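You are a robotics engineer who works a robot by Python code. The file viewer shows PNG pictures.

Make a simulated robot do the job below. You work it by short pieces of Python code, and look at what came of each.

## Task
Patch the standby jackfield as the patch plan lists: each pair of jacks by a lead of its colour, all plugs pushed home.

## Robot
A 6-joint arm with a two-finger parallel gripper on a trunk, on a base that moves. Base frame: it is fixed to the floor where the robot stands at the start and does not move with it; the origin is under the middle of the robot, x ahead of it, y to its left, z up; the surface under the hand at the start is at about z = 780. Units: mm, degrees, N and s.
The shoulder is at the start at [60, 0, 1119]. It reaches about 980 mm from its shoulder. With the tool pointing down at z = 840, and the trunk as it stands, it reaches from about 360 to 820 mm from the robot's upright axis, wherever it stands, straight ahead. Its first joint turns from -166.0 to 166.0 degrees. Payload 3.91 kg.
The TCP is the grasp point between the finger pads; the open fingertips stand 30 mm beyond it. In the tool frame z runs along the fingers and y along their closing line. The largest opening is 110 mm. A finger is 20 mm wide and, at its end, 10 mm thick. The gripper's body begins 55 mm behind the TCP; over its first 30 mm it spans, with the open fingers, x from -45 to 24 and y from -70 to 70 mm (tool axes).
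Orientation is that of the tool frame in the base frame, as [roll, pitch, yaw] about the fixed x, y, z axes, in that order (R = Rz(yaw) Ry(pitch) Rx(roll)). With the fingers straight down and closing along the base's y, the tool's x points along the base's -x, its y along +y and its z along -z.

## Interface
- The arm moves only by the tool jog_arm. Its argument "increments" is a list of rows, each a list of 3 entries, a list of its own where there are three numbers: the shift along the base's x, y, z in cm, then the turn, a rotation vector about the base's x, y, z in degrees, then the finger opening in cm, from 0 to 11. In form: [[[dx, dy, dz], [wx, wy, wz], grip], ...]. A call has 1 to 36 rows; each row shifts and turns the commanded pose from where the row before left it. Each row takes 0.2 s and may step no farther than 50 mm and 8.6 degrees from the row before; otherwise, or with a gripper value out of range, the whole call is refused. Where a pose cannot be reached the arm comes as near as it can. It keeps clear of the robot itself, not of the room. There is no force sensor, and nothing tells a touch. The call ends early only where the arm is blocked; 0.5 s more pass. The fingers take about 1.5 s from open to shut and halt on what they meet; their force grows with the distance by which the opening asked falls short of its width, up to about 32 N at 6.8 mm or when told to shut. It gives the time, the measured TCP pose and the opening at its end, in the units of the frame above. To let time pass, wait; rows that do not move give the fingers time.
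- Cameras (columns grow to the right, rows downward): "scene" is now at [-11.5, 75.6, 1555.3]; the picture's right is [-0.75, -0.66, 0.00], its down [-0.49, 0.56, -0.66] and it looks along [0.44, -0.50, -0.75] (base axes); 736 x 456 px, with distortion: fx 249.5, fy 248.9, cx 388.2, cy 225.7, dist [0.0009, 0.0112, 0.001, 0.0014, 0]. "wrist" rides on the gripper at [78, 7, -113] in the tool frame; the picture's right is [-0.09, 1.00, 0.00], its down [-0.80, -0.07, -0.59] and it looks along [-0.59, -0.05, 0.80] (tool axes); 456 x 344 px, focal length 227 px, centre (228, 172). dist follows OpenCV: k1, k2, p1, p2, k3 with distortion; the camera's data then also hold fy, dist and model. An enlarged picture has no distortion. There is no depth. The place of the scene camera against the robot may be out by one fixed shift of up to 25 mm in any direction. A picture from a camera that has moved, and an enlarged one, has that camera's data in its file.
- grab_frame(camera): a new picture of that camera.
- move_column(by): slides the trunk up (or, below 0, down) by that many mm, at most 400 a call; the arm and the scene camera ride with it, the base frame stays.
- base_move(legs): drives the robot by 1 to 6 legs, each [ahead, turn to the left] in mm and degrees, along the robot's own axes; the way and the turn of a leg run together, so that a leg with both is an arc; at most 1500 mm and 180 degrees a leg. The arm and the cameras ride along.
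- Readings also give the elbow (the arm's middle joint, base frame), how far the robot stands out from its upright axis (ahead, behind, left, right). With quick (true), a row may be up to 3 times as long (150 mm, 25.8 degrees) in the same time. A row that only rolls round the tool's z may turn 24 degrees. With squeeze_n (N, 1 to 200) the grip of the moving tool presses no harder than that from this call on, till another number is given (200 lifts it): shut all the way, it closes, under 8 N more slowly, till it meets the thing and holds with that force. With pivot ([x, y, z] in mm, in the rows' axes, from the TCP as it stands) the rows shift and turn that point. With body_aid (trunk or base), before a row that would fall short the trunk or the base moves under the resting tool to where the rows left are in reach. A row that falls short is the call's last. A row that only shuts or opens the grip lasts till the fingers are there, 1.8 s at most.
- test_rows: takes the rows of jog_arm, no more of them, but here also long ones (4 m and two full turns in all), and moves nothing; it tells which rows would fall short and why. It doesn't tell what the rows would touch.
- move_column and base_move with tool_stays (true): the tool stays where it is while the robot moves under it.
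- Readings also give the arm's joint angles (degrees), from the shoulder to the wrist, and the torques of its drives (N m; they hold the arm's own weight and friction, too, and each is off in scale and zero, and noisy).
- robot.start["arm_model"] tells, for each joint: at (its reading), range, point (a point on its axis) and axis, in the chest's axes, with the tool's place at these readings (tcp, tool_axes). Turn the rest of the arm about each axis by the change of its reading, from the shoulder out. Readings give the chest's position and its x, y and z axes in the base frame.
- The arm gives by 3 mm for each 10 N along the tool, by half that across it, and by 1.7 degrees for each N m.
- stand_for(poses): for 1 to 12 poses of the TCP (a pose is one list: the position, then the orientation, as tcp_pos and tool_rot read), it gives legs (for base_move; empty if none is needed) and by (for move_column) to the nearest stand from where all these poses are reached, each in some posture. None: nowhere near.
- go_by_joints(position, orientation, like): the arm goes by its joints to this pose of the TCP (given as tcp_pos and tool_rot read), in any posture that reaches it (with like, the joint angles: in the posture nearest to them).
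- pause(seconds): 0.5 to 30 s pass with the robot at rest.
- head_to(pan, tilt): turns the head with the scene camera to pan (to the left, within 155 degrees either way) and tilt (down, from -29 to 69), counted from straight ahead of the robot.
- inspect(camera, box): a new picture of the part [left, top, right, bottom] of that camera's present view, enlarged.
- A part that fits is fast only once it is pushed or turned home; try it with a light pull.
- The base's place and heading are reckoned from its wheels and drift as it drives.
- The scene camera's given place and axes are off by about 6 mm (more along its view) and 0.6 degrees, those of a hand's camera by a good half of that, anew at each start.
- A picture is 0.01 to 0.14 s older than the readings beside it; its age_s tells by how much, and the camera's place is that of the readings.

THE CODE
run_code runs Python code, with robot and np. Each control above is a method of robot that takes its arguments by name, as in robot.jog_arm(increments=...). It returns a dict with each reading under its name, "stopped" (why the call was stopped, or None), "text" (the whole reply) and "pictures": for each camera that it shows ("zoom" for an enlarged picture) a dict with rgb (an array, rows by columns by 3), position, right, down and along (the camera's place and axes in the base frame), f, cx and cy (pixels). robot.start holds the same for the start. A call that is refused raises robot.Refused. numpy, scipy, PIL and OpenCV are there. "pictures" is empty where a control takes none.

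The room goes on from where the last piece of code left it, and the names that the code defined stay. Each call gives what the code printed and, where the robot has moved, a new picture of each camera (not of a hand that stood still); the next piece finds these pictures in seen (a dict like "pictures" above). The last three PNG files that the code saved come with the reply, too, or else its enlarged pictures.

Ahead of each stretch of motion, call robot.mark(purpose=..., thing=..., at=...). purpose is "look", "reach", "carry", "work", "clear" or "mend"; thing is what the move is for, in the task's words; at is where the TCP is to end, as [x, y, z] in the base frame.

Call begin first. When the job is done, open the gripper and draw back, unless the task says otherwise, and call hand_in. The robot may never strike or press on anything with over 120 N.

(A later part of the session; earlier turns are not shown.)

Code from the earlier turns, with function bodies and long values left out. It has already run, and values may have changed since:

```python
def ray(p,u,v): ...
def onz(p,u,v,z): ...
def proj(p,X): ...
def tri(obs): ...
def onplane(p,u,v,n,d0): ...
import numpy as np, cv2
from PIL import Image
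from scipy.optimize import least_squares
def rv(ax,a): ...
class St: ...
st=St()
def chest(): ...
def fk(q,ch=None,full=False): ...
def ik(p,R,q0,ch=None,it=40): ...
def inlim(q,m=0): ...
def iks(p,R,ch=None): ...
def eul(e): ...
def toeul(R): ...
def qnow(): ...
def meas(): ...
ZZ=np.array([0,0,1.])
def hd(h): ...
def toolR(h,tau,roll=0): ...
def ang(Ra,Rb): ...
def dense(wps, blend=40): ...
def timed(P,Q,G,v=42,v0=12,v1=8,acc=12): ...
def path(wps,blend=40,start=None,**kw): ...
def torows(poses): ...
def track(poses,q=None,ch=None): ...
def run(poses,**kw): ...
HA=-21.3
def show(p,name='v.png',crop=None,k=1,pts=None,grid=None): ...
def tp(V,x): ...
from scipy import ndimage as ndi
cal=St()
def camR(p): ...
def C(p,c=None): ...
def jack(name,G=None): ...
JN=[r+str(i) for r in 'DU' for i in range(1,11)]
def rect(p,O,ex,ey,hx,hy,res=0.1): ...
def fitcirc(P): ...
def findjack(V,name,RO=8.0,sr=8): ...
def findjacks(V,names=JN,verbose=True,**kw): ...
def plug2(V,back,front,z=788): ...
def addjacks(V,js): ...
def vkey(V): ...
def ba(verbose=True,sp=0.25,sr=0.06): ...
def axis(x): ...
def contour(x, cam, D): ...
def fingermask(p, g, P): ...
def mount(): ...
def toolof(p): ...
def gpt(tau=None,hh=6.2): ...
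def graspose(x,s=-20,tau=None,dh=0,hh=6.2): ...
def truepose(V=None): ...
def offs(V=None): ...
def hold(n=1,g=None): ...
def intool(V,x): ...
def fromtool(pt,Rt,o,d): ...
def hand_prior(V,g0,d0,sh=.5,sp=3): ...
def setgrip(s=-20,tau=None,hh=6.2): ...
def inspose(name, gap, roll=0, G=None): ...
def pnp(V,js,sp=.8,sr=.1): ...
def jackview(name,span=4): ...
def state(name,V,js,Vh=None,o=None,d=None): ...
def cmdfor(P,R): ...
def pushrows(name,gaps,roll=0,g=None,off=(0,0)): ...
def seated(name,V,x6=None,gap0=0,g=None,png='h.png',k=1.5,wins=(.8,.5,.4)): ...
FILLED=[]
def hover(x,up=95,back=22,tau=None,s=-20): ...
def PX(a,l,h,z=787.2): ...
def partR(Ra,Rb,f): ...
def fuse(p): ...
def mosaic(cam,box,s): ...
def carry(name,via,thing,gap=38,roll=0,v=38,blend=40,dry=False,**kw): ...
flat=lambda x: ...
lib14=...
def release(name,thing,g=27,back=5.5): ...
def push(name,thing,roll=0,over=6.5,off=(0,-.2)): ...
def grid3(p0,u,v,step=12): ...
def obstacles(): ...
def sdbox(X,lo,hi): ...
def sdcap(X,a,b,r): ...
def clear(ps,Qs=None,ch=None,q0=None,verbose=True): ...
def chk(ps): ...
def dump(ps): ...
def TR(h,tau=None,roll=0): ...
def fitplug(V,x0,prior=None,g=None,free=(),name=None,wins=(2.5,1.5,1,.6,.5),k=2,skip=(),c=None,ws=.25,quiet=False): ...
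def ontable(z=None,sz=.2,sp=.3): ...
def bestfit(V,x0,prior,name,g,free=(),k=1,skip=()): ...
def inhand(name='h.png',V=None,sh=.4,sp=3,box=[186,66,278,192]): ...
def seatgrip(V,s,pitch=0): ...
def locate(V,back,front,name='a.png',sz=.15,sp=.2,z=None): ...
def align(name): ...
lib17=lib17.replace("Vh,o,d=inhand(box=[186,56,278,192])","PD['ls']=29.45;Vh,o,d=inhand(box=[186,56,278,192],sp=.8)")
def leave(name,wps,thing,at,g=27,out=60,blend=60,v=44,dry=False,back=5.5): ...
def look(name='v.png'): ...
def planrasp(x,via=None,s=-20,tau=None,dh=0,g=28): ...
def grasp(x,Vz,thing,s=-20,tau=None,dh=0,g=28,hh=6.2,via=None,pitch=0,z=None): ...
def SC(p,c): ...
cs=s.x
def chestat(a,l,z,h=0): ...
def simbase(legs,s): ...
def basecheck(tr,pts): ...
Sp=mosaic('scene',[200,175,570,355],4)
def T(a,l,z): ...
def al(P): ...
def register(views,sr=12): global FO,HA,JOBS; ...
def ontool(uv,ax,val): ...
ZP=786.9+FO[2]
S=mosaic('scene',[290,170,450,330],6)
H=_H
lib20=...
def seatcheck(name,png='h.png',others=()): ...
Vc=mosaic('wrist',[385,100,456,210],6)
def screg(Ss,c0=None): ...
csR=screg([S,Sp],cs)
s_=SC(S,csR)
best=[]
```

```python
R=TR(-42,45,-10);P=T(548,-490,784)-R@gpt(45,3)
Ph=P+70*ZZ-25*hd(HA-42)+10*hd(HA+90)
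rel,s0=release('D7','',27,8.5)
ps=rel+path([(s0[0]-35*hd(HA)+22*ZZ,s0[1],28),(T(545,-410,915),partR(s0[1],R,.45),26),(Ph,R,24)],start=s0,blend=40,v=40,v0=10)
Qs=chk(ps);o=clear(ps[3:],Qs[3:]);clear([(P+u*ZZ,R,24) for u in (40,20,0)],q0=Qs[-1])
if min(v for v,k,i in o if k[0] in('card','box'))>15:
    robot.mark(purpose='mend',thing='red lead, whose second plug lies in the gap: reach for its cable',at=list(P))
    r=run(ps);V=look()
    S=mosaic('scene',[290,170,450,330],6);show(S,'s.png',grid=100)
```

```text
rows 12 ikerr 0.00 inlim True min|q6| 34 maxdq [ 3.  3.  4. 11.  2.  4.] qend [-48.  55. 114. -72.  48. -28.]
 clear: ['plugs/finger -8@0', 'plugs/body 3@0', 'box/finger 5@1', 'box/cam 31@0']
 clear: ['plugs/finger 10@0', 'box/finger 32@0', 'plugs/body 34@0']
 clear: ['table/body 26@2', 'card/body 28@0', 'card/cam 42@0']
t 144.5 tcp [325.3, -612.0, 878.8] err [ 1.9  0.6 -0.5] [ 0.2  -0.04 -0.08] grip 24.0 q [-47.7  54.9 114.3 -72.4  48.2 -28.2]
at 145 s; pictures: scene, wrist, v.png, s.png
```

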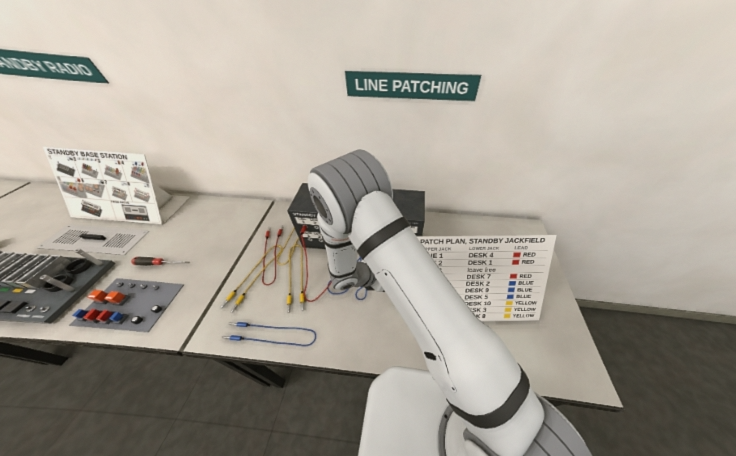

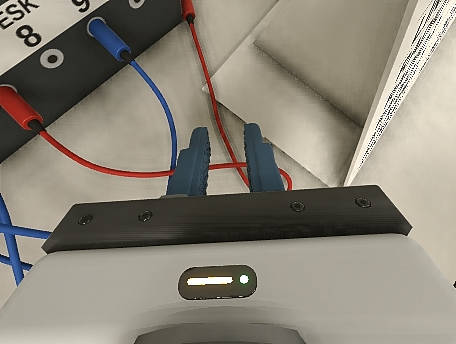

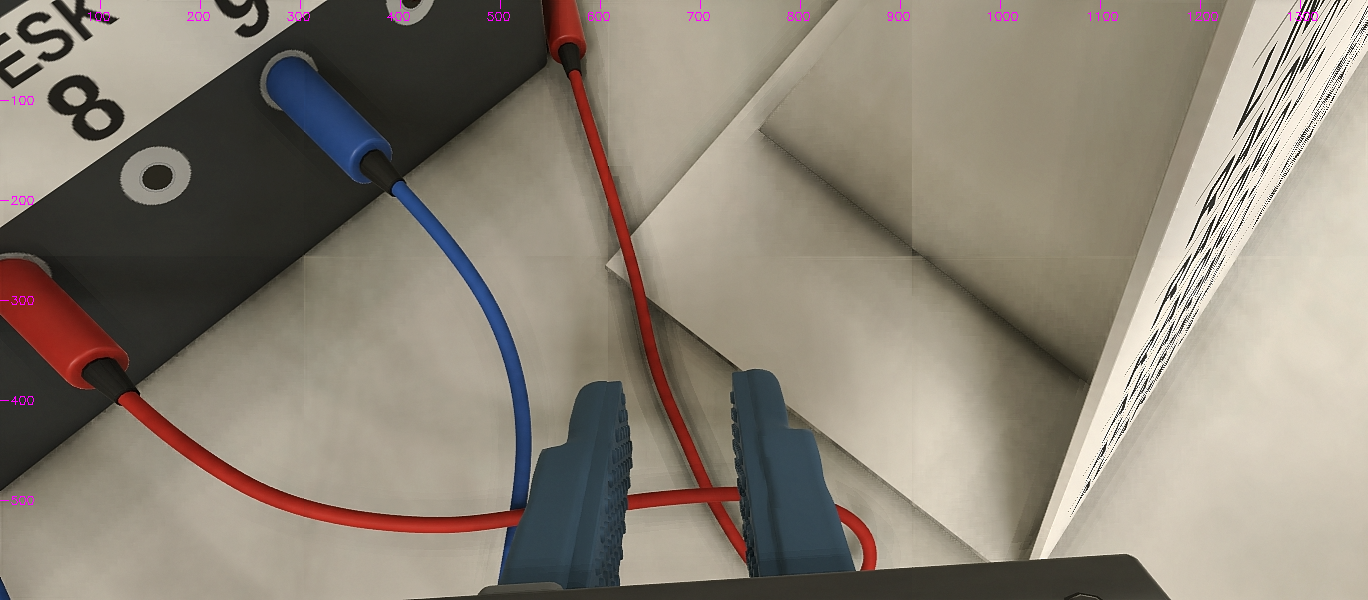

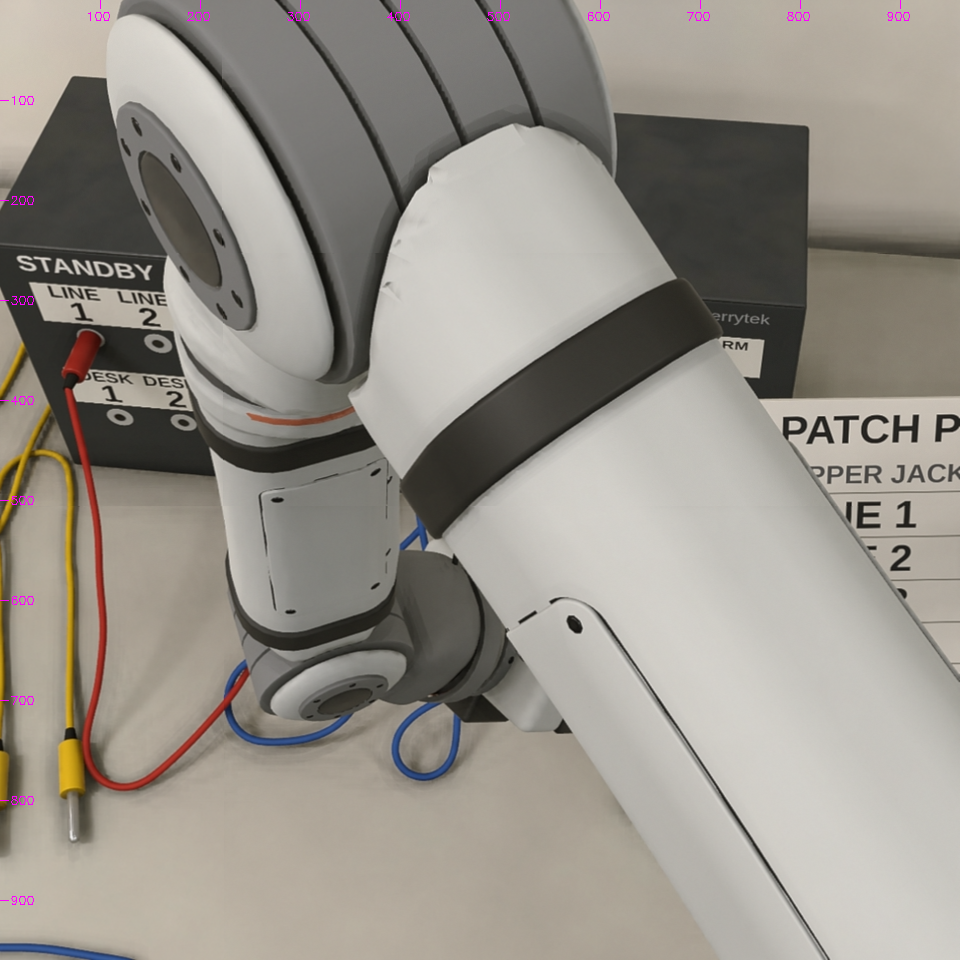

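```python
js=findjacks(V,[n for n in JN if n not in FILLED],RO=8.4,sr=8,verbose=False);x6=pnp(V,js)
p=C(V,cal.c+x6)
for uv in [(572,70),(625,240),(648,340),(668,410),(685,450),(707,495),(745,560)]: print(uv,np.round(al(onz(p,*uv,783)),1),np.round(al(onz(C(V),*uv,783)),1))
print('foot corner',al(onz(p,607,265,783)),'box corner',al(onz(p,548,65,780.3)),'card BL',al(onz(p,1030,560,790)))
Vz=mosaic('wrist',[200,95,260,190],6);show(Vz,'a.png',k=1.5)
Rt,pt=toolof(p);print('true-cmd',al(pt-st.p))
Q=onz(p,676,430,783);d=onz(p,660,385,783)-onz(p,692,465,783);hc=np.degrees(np.arctan2(d[1],d[0]))-HA;print(al(Q),hc)
for h in (-30,-36,-42,-48):
    for roll in (0,-5):
        R=TR(h,45,roll);P=Q-R@gpt(45,2.2);print(h,roll,end='');clear([(P+u*ZZ,R,16) for u in (60,40,20,0)])
```

```text
pnp n 1 shift [-0.97 -2.4  -0.4 ] turn [0.01 0.04 0.02] rms 0.02
(572, 70) [ 668.9 -557.1  782.6] [ 670.3 -554.7  782.6]
(625, 240) [ 606.5 -523.1  782.6] [ 607.7 -520.7  782.6]
(648, 340) [ 573.5 -501.9  782.6] [ 574.7 -499.5  782.6]
(668, 410) [ 550.2 -488.6  782.6] [ 551.4 -486.1  782.6]
(685, 450) [ 535.8 -482.5  782.6] [ 536.9 -480.1  782.6]
(707, 495) [ 519.1 -476.5  782.6] [ 520.2 -474.1  782.6]
(745, 560) [ 493.8 -469.6  782.6] [ 494.9 -467.1  782.6]
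foot corner [ 603.88 -511.33  782.62] box corner [ 678.09 -553.21  779.92] card BL [ 421.78 -540.65  789.62]
true-cmd [ 0.88 -1.08 -1.25]
[ 543.15 -485.41  782.62] -24.017439735233957
-30 0 clear: ['card/body 10@1', 'card/cam 22@2', 'table/body 36@3', 'card/finger 40@0']
-30 -5 clear: ['card/body 16@1', 'table/body 31@3', 'card/cam 34@1', 'card/finger 45@0']
-36 0 clear: ['card/body 17@1', 'card/cam 25@2', 'table/body 36@3', 'card/finger 44@0']
-36 -5 clear: ['card/body 22@1', 'table/body 31@3', 'card/cam 35@1']
-42 0 clear: ['card/body 24@1', 'card/cam 28@2', 'table/body 36@3']
-42 -5 clear: ['card/body 29@1', 'table/body 31@3', 'card/cam 37@1']
-48 0 clear: ['card/cam 30@2', 'card/body 31@2', 'table/body 36@3']
-48 -5 clear: ['table/body 31@3', 'card/body 35@1', 'card/cam 38@1']
at 145 s; pictures: a.png
```

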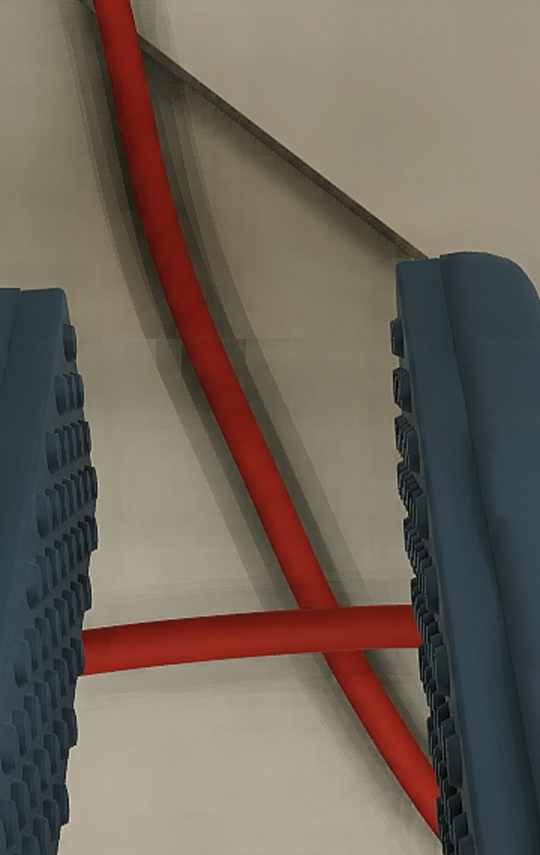

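```python
Q=onz(p,671,418,782.7);R=TR(-38,45,-2);P=Q-R@gpt(45,1.6)
e=pt-st.p;e[2]=0;Pc=P-e
ps=path([(Pc+32*ZZ-6*hd(HA-38),R,17),(Pc,R,16)],blend=30,v=32,v1=4,acc=8);chk(ps)
robot.mark(purpose='mend',thing='pinch the red cable to draw its plug out of the gap',at=list(P))
r=run(ps+[(Pc,R,16),(Pc,R,0)])
V=look()
```

```text
rows 6 ikerr 0.00 inlim True min|q6| 45 maxdq [1. 3. 1. 9. 1. 9.] qend [-44.  63. 116. -98.  45.  -3.]
 clear: ['card/body 25@3', 'card/cam 30@3', 'table/body 34@5']
t 146.6 tcp [327.8, -641.2, 810.6] err [0.8 1.1 1.2] [ 0.15  0.07 -0.05] grip 3.0 q [-43.6  63.4 115.9 -97.4  44.8  -3.7]
at 147 s; pictures: scene, wrist, v.png
```

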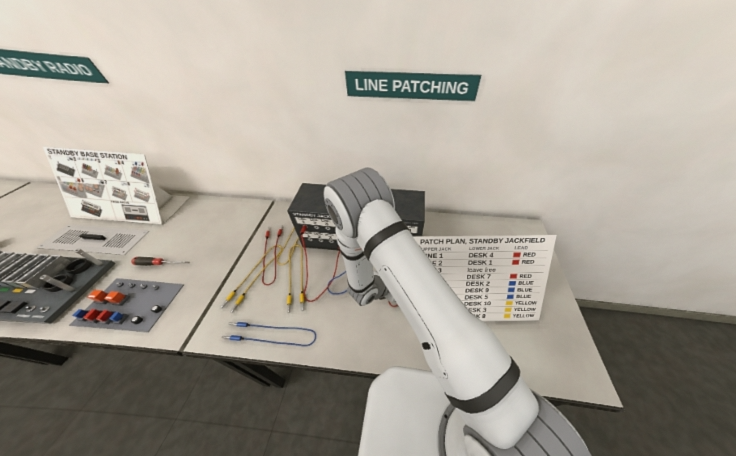

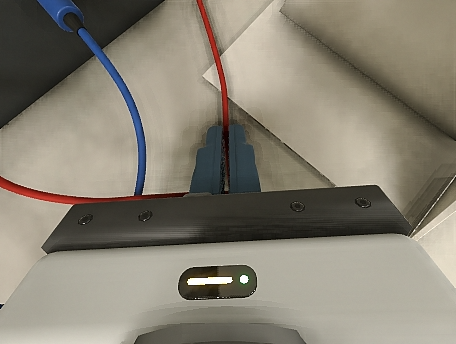

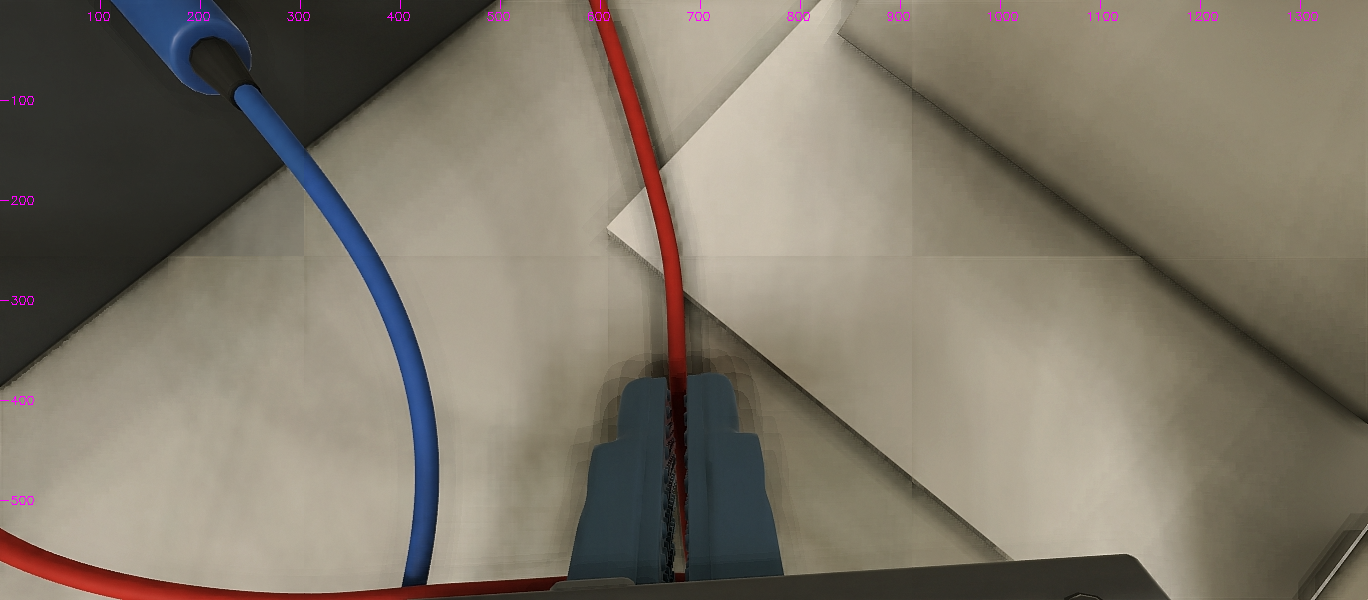

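```python
R=st.R;P1=T(410,-367,790)-R@gpt(45,1.6)
ps=path([(st.p+14*ZZ-18*hd(HA-38),R,0),(P1+10*ZZ+20*hd(HA-38),R,0),(P1,R,0)],blend=24,v=28,v0=8,v1=6,acc=8)
Pv=P1+95*ZZ+45*hd(HA-38);Rv=TR(-40,45,0)
ps2=[(P1,R,20)]+path([(P1+45*ZZ+10*hd(HA-38),R,24),(Pv,Rv,28)],start=(P1,R,20),blend=30,v=36)
chk(ps+ps2)
robot.mark(purpose='mend',thing='draw the red plug out of the gap by its cable',at=list(P1))
r=run(ps+ps2);V=look()
S=mosaic('scene',[290,170,450,330],6);show(S,'s.png',grid=100)
```

```text
rows 17 ikerr 0.00 inlim True min|q6| 45 maxdq [4. 4. 2. 4. 0. 2.] qend [-62.  48. 122. -70.  48. -13.]
 clear: ['card/body 28@0', 'card/cam 33@0', 'table/body 39@0']
t 150.7 tcp [266.1, -520.1, 912.1] err [-0.2  0.   0.1] [ 0.09  0.05 -0.07] grip 30.1 q [-62.2  48.6 121.6 -70.3  47.5 -13.2]
at 151 s; pictures: scene, wrist, v.png, s.png
```

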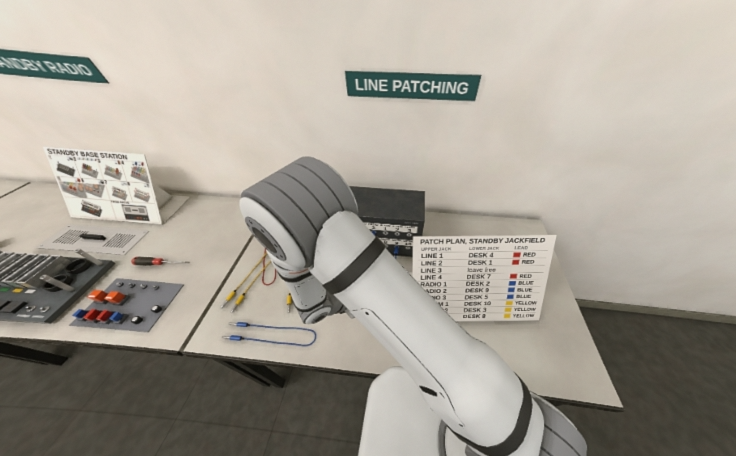

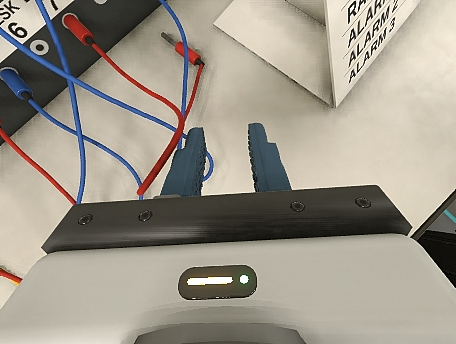

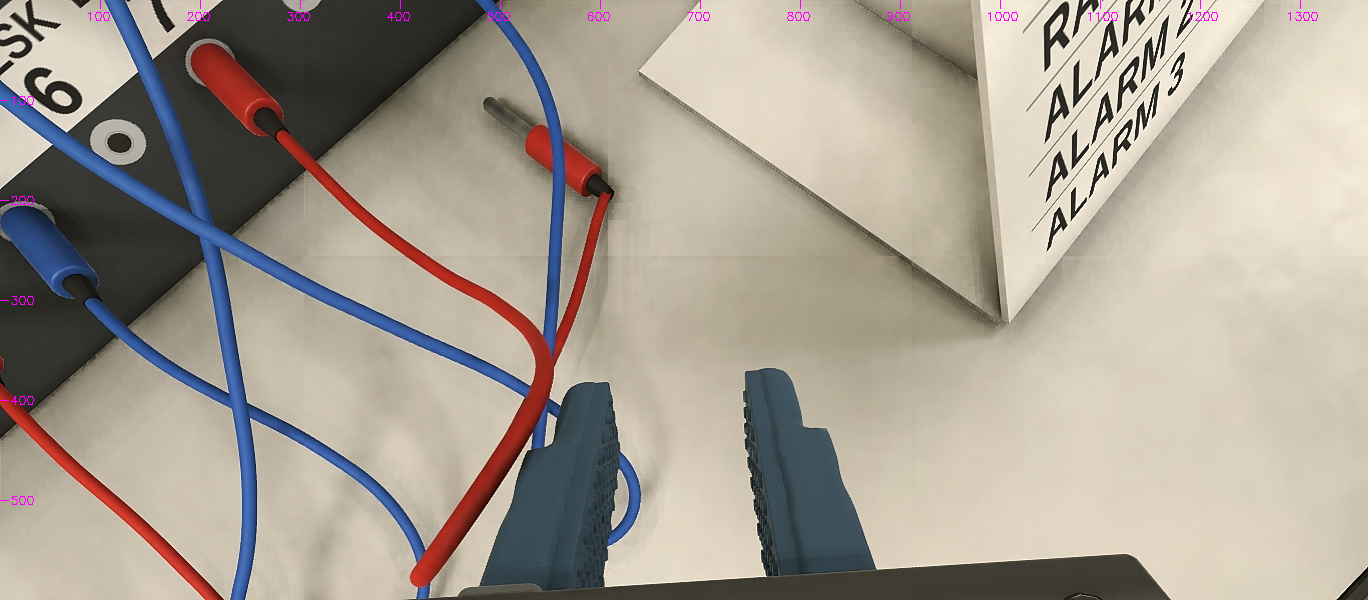

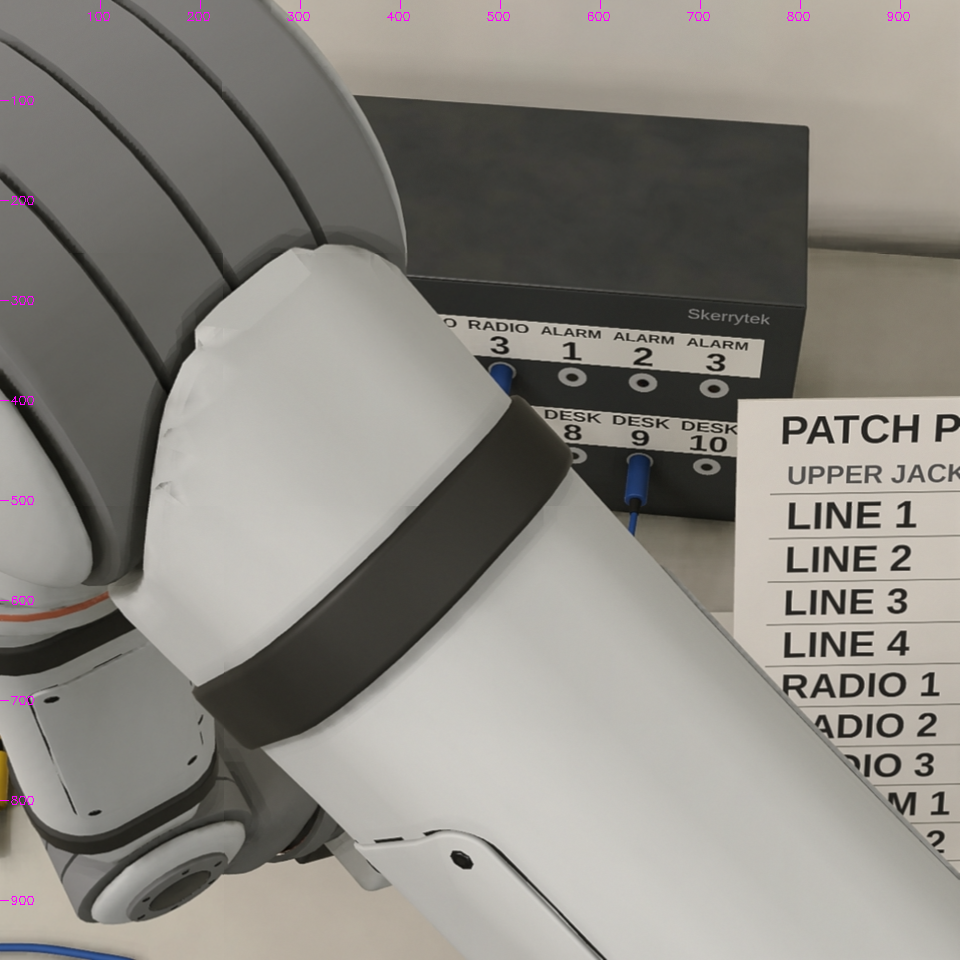

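```python
Vz=mosaic('wrist',[110,0,230,205],6);show(Vz,'a.png',grid=100)
js=findjacks(V,[n for n in JN if n not in FILLED],RO=8.4,sr=8,verbose=False);x6=pnp(V,js)
x,Vp=locate(V,(594,182),(537,135),name='b.png')
def cablept(V,u,v,du,dv,col,c=None):
    # depth from the cable's width across (du,dv)
    p=C(V,c);n=np.array([du,dv],float);n/=np.linalg.norm(n);ts=np.arange(-45,45,.2)*V['f']/1362
    im=V['rgb'].astype(np.float32);s={'r':im[...,0]-im[...,1],'b':im[...,2]-im[...,0],'y':im[...,0]-im[...,2]}[col]
    pr=ndi.map_coordinates(s,[v+ts*n[1],u+ts*n[0]],order=1);i=np.argmax(pr*np.exp(-(ts/25)**2));bg=np.percentile(pr,10);th=bg+(pr[i]-bg)*.35
    a=i;b=i
    while a>0 and pr[a]>th:a-=1
    while b<len(ts)-1 and pr[b]>th:b+=1
    o,d1=ray(p,*(np.array([u,v])+ts[a]*n));_,d2=ray(p,*(np.array([u,v])+ts[b]*n));w=np.linalg.norm(d1-d2);d=(d1+d2)/np.linalg.norm(d1+d2)
    return o+d*CW/w
CW=4.0
for u,v,du,dv,col in [(435,165,1,-.3,'b'),(447,230,1,0,'b'),(455,390,1,0,'b'),(449,560,1,0,'b'),(445,640,1,0,'b'),(528,460,1,.25,'r'),(495,610,1,.35,'r'),(150,505,1,-1.3,'r'),(400,640,1,-.8,'r'),(400,830,1,.55,'r'),(300,1000,1,.65,'r'),(220,1110,1,.65,'r')]:
    print(u,v,col,np.round(al(cablept(Vz,u,v,du,dv,col))))
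```

```text
pnp n 1 shift [ 0.05 -2.08 -0.23] turn [0.02 0.04 0.04] rms 0.03
plug [ 609.4 -453.6  786.9] head 6.20 pitch 0.18 [] good 79/91
435 165 b [ 569. -446.  857.]
447 230 b [ 558. -440.  859.]
455 390 b [ 540. -425.  852.]
449 560 b [ 520. -405.  853.]
445 640 b [ 454. -382.  965.]
528 460 r [ 547. -436.  811.]
495 610 r [ 523. -409.  827.]
150 505 r [ 556. -379.  859.]
400 640 r [ 497. -386.  887.]
400 830 r [ 458. -371.  936.]
300 1000 r [ 458. -353.  923.]
220 1110 r [ 453. -342.  931.]
at 151 s; pictures: a.png, b.png
```

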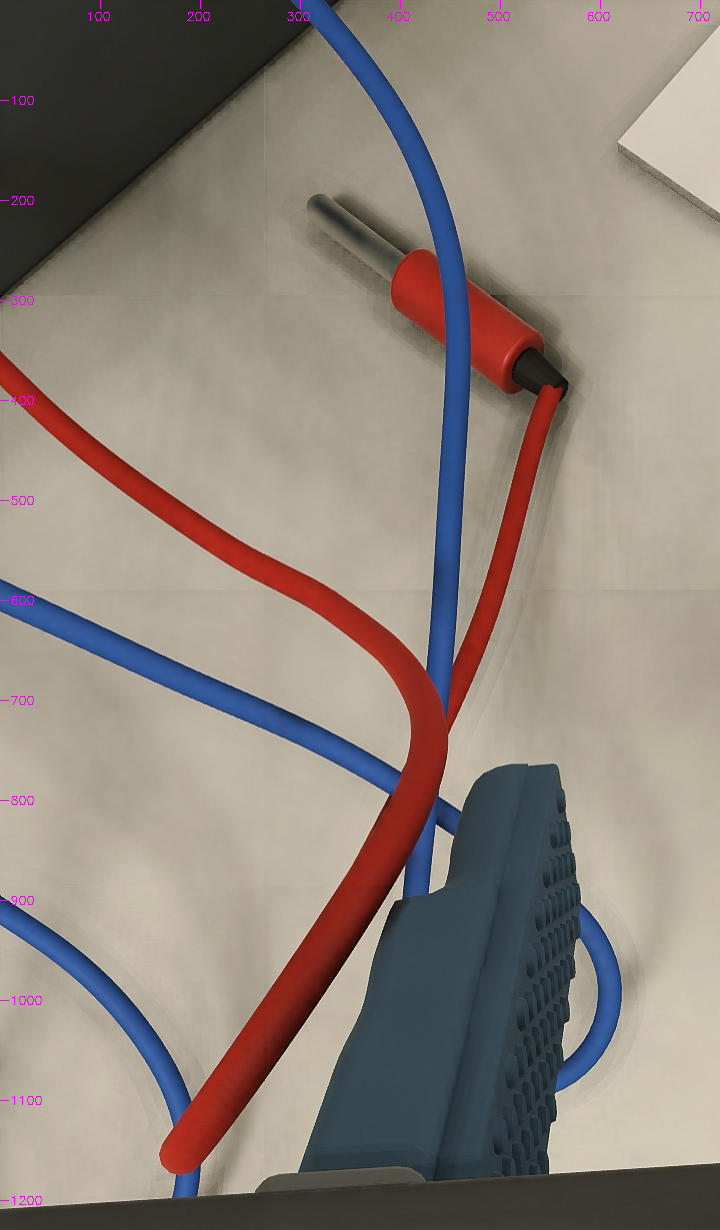

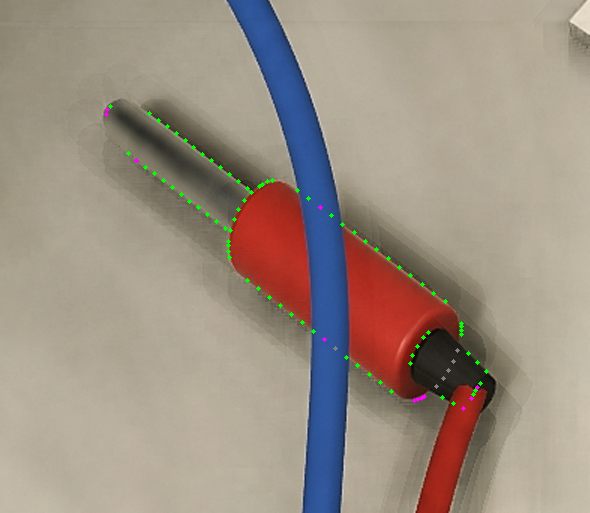

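```python
CW=4.5
for dh in (0,-8,-14):
    P,R=graspose(x,dh=dh);print(dh,end='');clear([(P-u*R[:,2],R,28) for u in (100,75,50,25,0)],q0=qnow())
P,R=graspose(x,dh=-14);Ph=P-95*R[:,2]+5*ZZ
ps=path([(Ph,R,26)],v=30,v0=10,v1=8);chk(ps)
robot.mark(purpose='reach',thing='red lead plug for LINE 4',at=list(P))
r=run(ps);V=look()
```

```text
0 clear: ['card/body 3@2', 'card/wrist 19@4', 'card/finger 30@0', 'card/cam 34@2', 'table/body 36@4', 'card/fore 43@4']
-8 clear: ['card/body 16@1', 'card/wrist 34@4', 'table/body 36@4', 'card/cam 41@2', 'card/finger 45@0']
-14 clear: ['card/body 26@3', 'table/body 36@4']
rows 9 ikerr 0.00 inlim True min|q6| 45 maxdq [3. 1. 2. 9. 1. 3.] qend [ -45.   51.  133. -132.   48.    5.]
 clear: ['card/body 35@8']
t 153.1 tcp [314.4, -600.5, 880.8] err [ 0.9  2.  -0.7] [0.35 0.04 0.01] grip 26.4 q [ -45.    51.5  133.  -132.4   47.8    5.2]
at 153 s; pictures: scene, wrist, v.png
```

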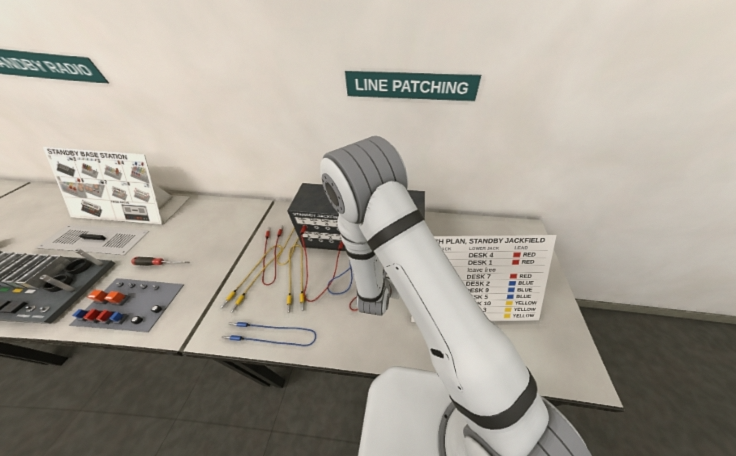

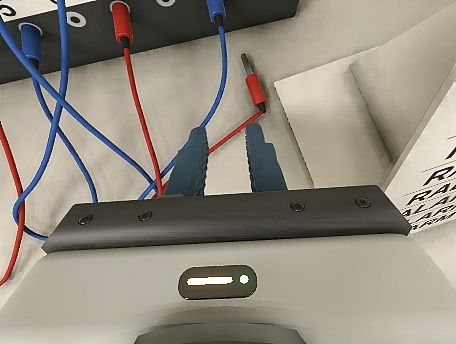

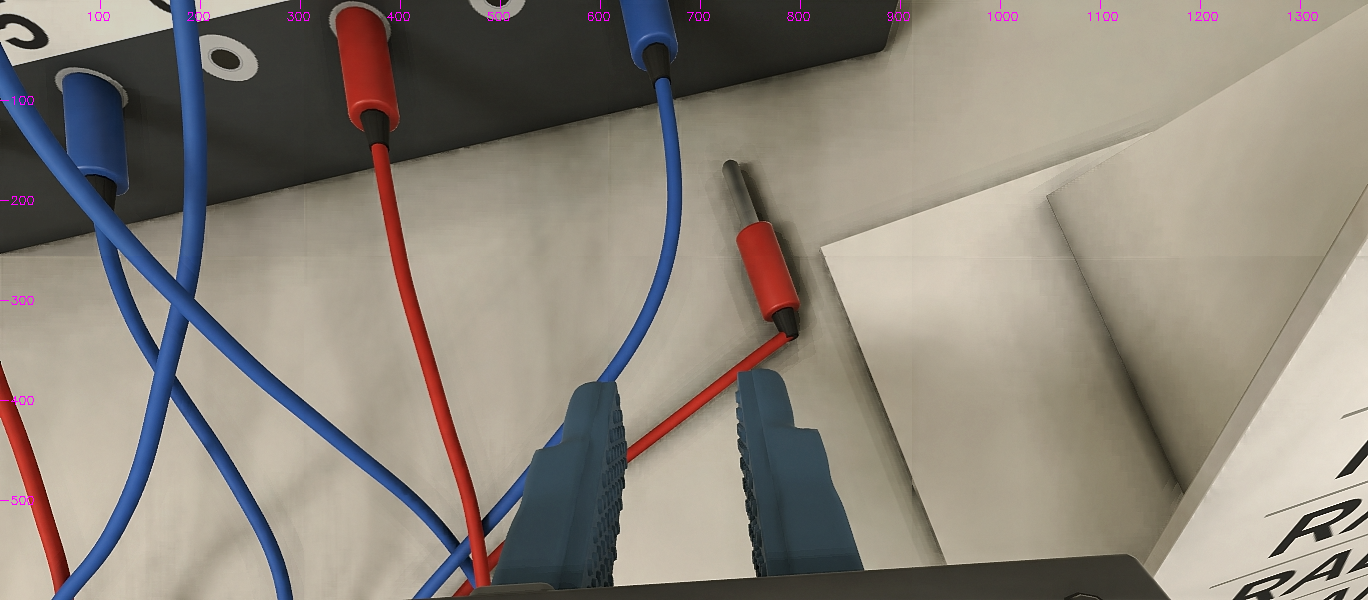

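```python
x,Vz=locate(V,(781,311),(753,226))
print('foot',al(onz(C(V),821,247,783)),al(onz(C(V),945,563,783)))
res=[]
for tau in (45,40,35,50):
  for dh in (-15,-22,-30):
    for roll in (0,-6,-12):
        R=toolR(x[3]+dh,tau,roll);P=x[:3]-20*hd(x[3])-R@gpt(tau)
        o=clear([(P-u*R[:,2],R,28) for u in (75,50,25,0)],q0=qnow(),verbose=False);o=[t for t in o if t[1][0]!='table']
        res.append((round(o[0][0]),o[0][1],tau,dh,roll))
for t in sorted(res,reverse=True): print(t)
```

```text
plug [ 612.71 -484.39  786.86] head 6.22 pitch 0.19 [] good 83/92
foot [ 604.02 -507.82  782.62] [ 483.22 -522.64  782.62]
(42, ('plugs', 'finger'), 50, -30, -12)
(40, ('plugs', 'finger'), 45, -30, -12)
(37, ('plugs', 'finger'), 40, -30, -12)
(35, ('card', 'body'), 50, -30, -6)
(34, ('plugs', 'finger'), 35, -30, -12)
(34, ('card', 'body'), 50, -22, -12)
(34, ('card', 'body'), 45, -22, -12)
(34, ('card', 'body'), 40, -22, -12)
(33, ('card', 'body'), 35, -22, -12)
(32, ('card', 'body'), 45, -30, -6)
(30, ('card', 'body'), 40, -30, -6)
(27, ('card', 'body'), 35, -30, -6)
(24, ('card', 'body'), 50, -30, 0)
(22, ('card', 'body'), 50, -22, -6)
(22, ('card', 'body'), 40, -15, -12)
(22, ('card', 'body'), 35, -15, -12)
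(21, ('card', 'body'), 50, -15, -12)
(21, ('card', 'body'), 45, -15, -12)
(21, ('card', 'body'), 45, -22, -6)
(21, ('card', 'body'), 45, -30, 0)
(19, ('card', 'body'), 40, -22, -6)
(18, ('card', 'body'), 35, -22, -6)
(17, ('card', 'body'), 40, -30, 0)
(13, ('card', 'body'), 35, -30, 0)
(11, ('card', 'body'), 50, -15, -6)
(11, ('card', 'body'), 50, -22, 0)
(11, ('card', 'body'), 45, -15, -6)
(10, ('card', 'body'), 40, -15, -6)
(9, ('card', 'body'), 35, -15, -6)
(8, ('card', 'body'), 45, -22, 0)
(5, ('card', 'body'), 40, -22, 0)
(2, ('card', 'body'), 35, -22, 0)
(0, ('card', 'body'), 50, -15, 0)
(-3, ('card', 'body'), 45, -15, 0)
(-4, ('card', 'body'), 40, -15, 0)
(-6, ('card', 'body'), 35, -15, 0)
at 153 s; pictures: a.png
```

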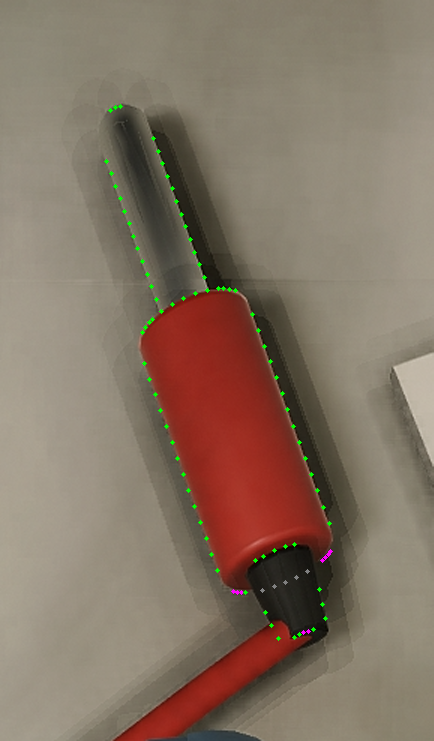

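```python
R=toolR(x[3]-22,45,-6);g=x[:3]-20*hd(x[3]);g[2]=ZP;P=g-R@gpt(45,5.2)
e,_=offs(Vz);e[2]=0;Pc=P-e
ps=path([(Pc-62*R[:,2]+4*ZZ,partR(st.R,R,.9),29),(Pc-18*R[:,2]+8*ZZ,R,29),(Pc,R,29)],blend=20,v=28,v0=10,v1=4,acc=8);Qs=chk(ps)
robot.mark(purpose='reach',thing='red lead plug for LINE 4',at=list(P))
r=run(ps+[(Pc,R,29),(Pc,R,0)])
setgrip(-20,45,5.2);seatgrip(mosaic('wrist',[186,66,278,192],6),-20);V=look()
P,R=inspose('U4',38)
via=[(st.p-45*hd(HA-16)+35*ZZ+15*hd(HA+90),st.R),(T(520,-420,930),TR(-12)),(T(540,-290,975),TR(-3)),(P-55*hd(HA)+10*ZZ,R)]
ps=carry('U4',via,'',dry=True,blend=60,v=44)
```

```text
rows 7 ikerr 0.00 inlim True min|q6| 46 maxdq [2. 3. 4. 4. 1. 5.] qend [ -37.   63.  119. -124.   46.   -7.]
 clear: ['card/body 17@2', 'table/body 31@6', 'plugs/finger 37@4', 'card/cam 40@3', 'card/wrist 40@6']
t 155.6 tcp [366.6, -662.4, 809.2] err [ 1.4  0.7 -1. ] [-0.03  0.01 -0.29] grip 12.7 q [ -37.2   63.5  117.8 -123.6   46.    -6.9]
plug [ 612.44 -491.45  785.62] head -16.61 pitch 0.00 [29.33] good 42/84
 in hand [ 7.88 -0.08 40.63] [0.71 0.01 0.71] grip point [-6.23 -0.33 26.45] plug z 786.0 ls 29.33
rows 12 ikerr 0.00 inlim True min|q6| 33 maxdq [3. 6. 6. 5. 2. 7.] qend [ -52.   51.  102. -100.   33.  -39.]
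 clear: ['card/body 21@0', 'table/body 37@0', 'plugs/finger 43@0', 'card/cam 44@0', 'box/finger 44@11', 'card/wrist 45@0']
[ 633.57 -498.06  792.23] [ 437.05 -423.98  959.46] [ -38.   62.  119. -123.   46.   -6.]
[ 618.78 -488.69  804.2 ] [ 422.26 -414.61  971.43] [ -41.   60.  121. -121.   46.   -6.]
[ 603.91 -473.52  829.27] [ 405.81 -404.78  996.91] [ -43.   56.  124. -119.   46.   -6.]
[ 590.49 -453.34  864.81] [ 389.55 -394.79 1032.93] [ -46.   51.  128. -117.   44.   -6.]
[ 587.59 -424.67  898.21] [ 383.33 -379.6  1066.49] [ -48.   46.  129. -115.   42.   -9.]
[ 590.43 -386.21  921.42] [ 383.81 -353.2  1089.61] [ -51.   43.  126. -111.   40.  -15.]
[ 596.79 -343.52  935.35] [ 388.78 -320.66 1103.53] [ -53.   42.  122. -106.   38.  -22.]
[ 604.3  -298.66  939.78] [ 395.26 -287.11 1107.83] [ -55.   43.  116. -102.   37.  -29.]
[ 624.24 -262.11  931.95] [ 414.73 -260.42 1099.8 ] [ -55.   47.  110. -100.   35.  -34.]
[ 645.41 -247.82  921.05] [ 435.8  -250.32 1088.76] [ -54.   50.  105. -100.   34.  -36.]
[ 662.59 -247.66  918.78] [ 452.98 -250.16 1086.49] [ -52.   51.  103. -100.   33.  -38.]
[ 668.36 -247.65  918.32] [ 458.75 -250.15 1086.03] [ -52.   51.  102. -100.   33.  -39.]
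at 156 s; pictures: scene, wrist, h.png, v.png
```

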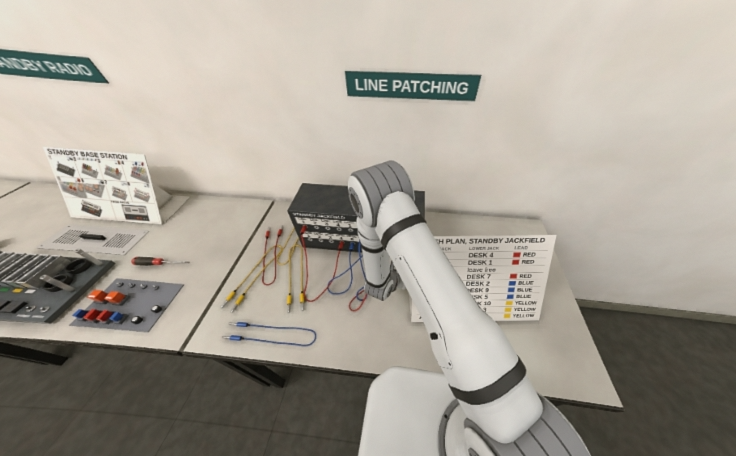

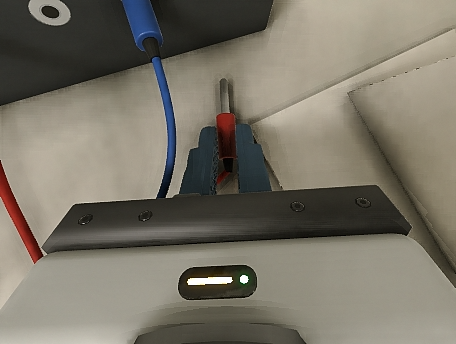

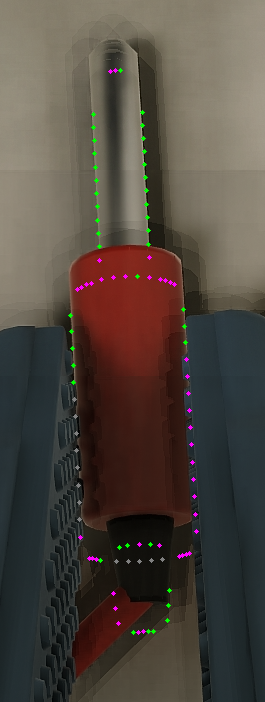

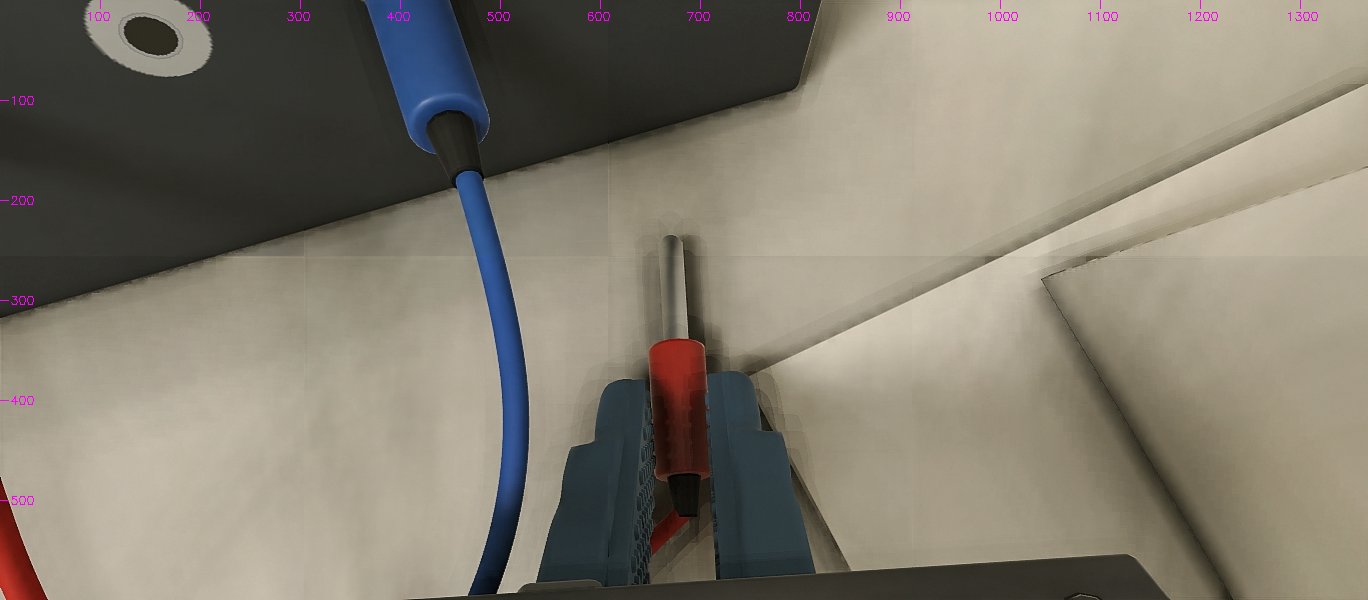

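```python
lib17=lib17.replace("""        for dy in ((0,) if w[0]<1 else (0,-1,1)):
            xx=np.array(x0[:5],float);xx[:3]+=dy*hd(xx[3]+90)""","""        for dy,dx in (((0,0),) if w[0]<1 else ((0,0),(-1,0),(1,0),(0,3.5),(0,-3.5))):
            xx=np.array(x0[:5],float);xx[:3]+=dy*hd(xx[3]+90)+dx*hd(xx[3])""")
open('lib17.py','w').write(lib17);exec(lib17)
Vg=H.V;setgrip(-24,45,5.5);seatgrip(Vg,-24)
Image.open('h.png').save('c.png')
P,R=inspose('U4',38)
via=[(st.p-40*hd(HA-16)+45*ZZ+8*hd(HA+90),st.R),(T(520,-430,945),TR(-12)),(T(540,-290,980),TR(-3)),(P-55*hd(HA)+10*ZZ,R)]
if fitplug.score>35:
    carry('U4',via,'red plug to LINE 4',blend=60,v=44)
    tip=align('U4');V=look()
print(fitplug.score)
```

```text
plug [ 615.81 -492.4   786.69] head -15.86 pitch 0.06 [29.35] good 74/80
 in hand [11.1   0.02 42.36] [ 0.71 -0.    0.71] grip point [-5.87  0.03 25.39] plug z 787.1 ls 29.35
rows 12 ikerr 0.00 inlim True min|q6| 34 maxdq [3. 6. 7. 6. 2. 7.] qend [-52.  51. 102. -99.  34. -39.]
 clear: ['card/body 20@0', 'table/body 39@0', 'plugs/finger 42@0', 'card/cam 42@0', 'card/wrist 44@0']
t 158.5 tcp [472.9, -451.8, 939.5] err [ 2.1  0.8 -1.3] [ 0.03 -0.13  0.18] grip 12.7 q [-52.3  51.7 101.6 -98.8  33.6 -38.8]
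plug [ 640.02 -245.66  916.22] head -0.26 pitch 0.80 [] good 70/81
 in hand: front [11.14  0.04 42.42] tilt 45.66 yaw 0.30 change of tip [ 0.28  0.21 -0.18]
 pnp n 4 shift [-0.73 -3.08  1.  ] turn [0.   0.   0.06] rms 0.05
 jacks ['U2', 'U3', 'U4', 'U5']
 tip vs jack (in,left,up) [-6.29 -0.36 -0.68] front [-36.29  -0.16  -1.1 ] axis yaw -0.38 pitch 0.80 true-cmd [ 0.81 -1.07 -1.18] [ 0.04 -0.15 -0.04]
50.63188045341708
at 158 s; pictures: scene, wrist, c.png, h.png, v.png
```

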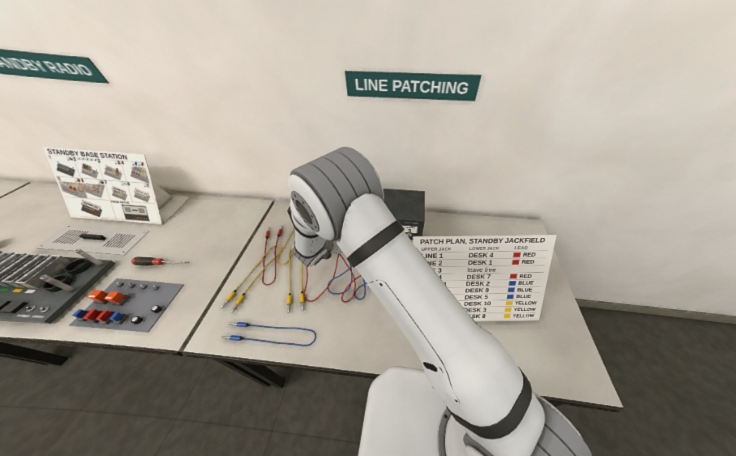

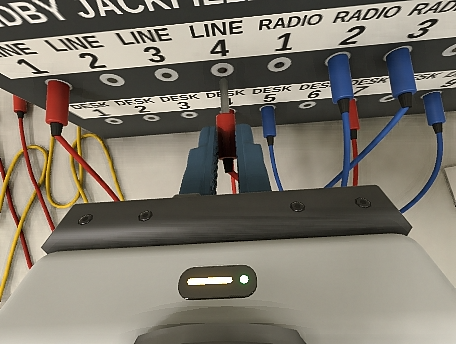

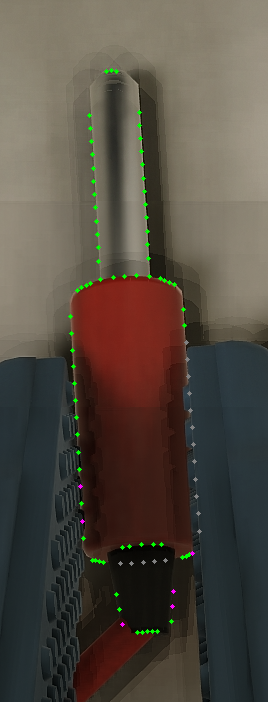

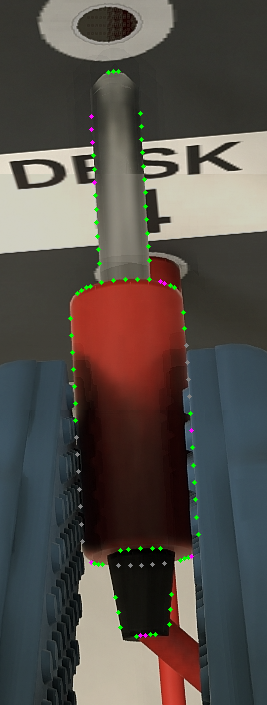

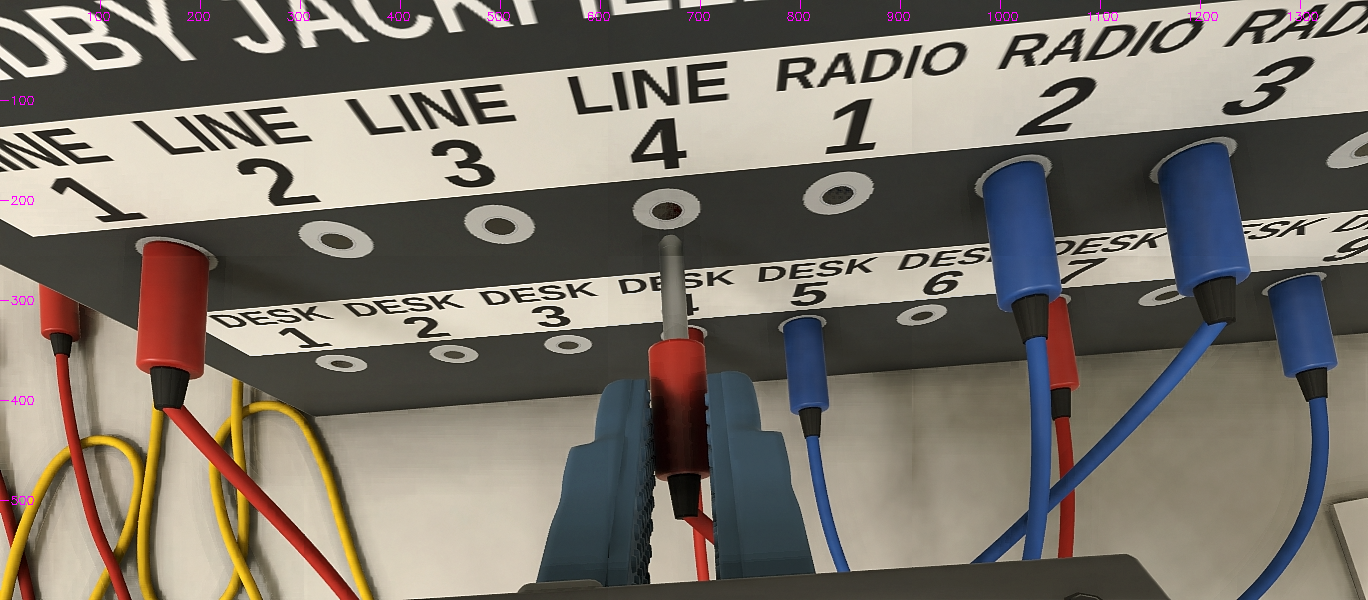

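```python
lib14=lib14.replace("+[-1.5,-over+2,-over]","+[-2,-over+2.5,-over]");exec(lib14)
V=push('U4','push red plug into LINE 4',over=9)
S=mosaic('scene',[290,200,420,330],6);show(S,'s.png',k=1.2,grid=100)
```

```text
t 160.7 tcp [506.8, -466.9, 943.4] err [-6.4  2.4  1.2] [0.21 0.66 0.26] grip 12.7 q [-48.8  53.3  96.  -94.1  30.  -47.9]
 pnp n 7 shift [-0.45 -2.83 -0.35] turn [-0.02  0.12  0.13] rms 0.07
plug [ 676.13 -248.64  918.29] head 0.32 pitch 0.24 [] good 57/58
  U4 GAP -0.55 by hand -0.56 ['D1', 'D2', 'D3', 'D6', 'U2', 'U3', 'U5'] true-cmd [-7.29 -1.32 -0.61] torques [8.46, -26.24, 0.27, -11.15, -1.21, 2.5, 0.04]
at 161 s; pictures: scene, wrist, h.png, s.png
```

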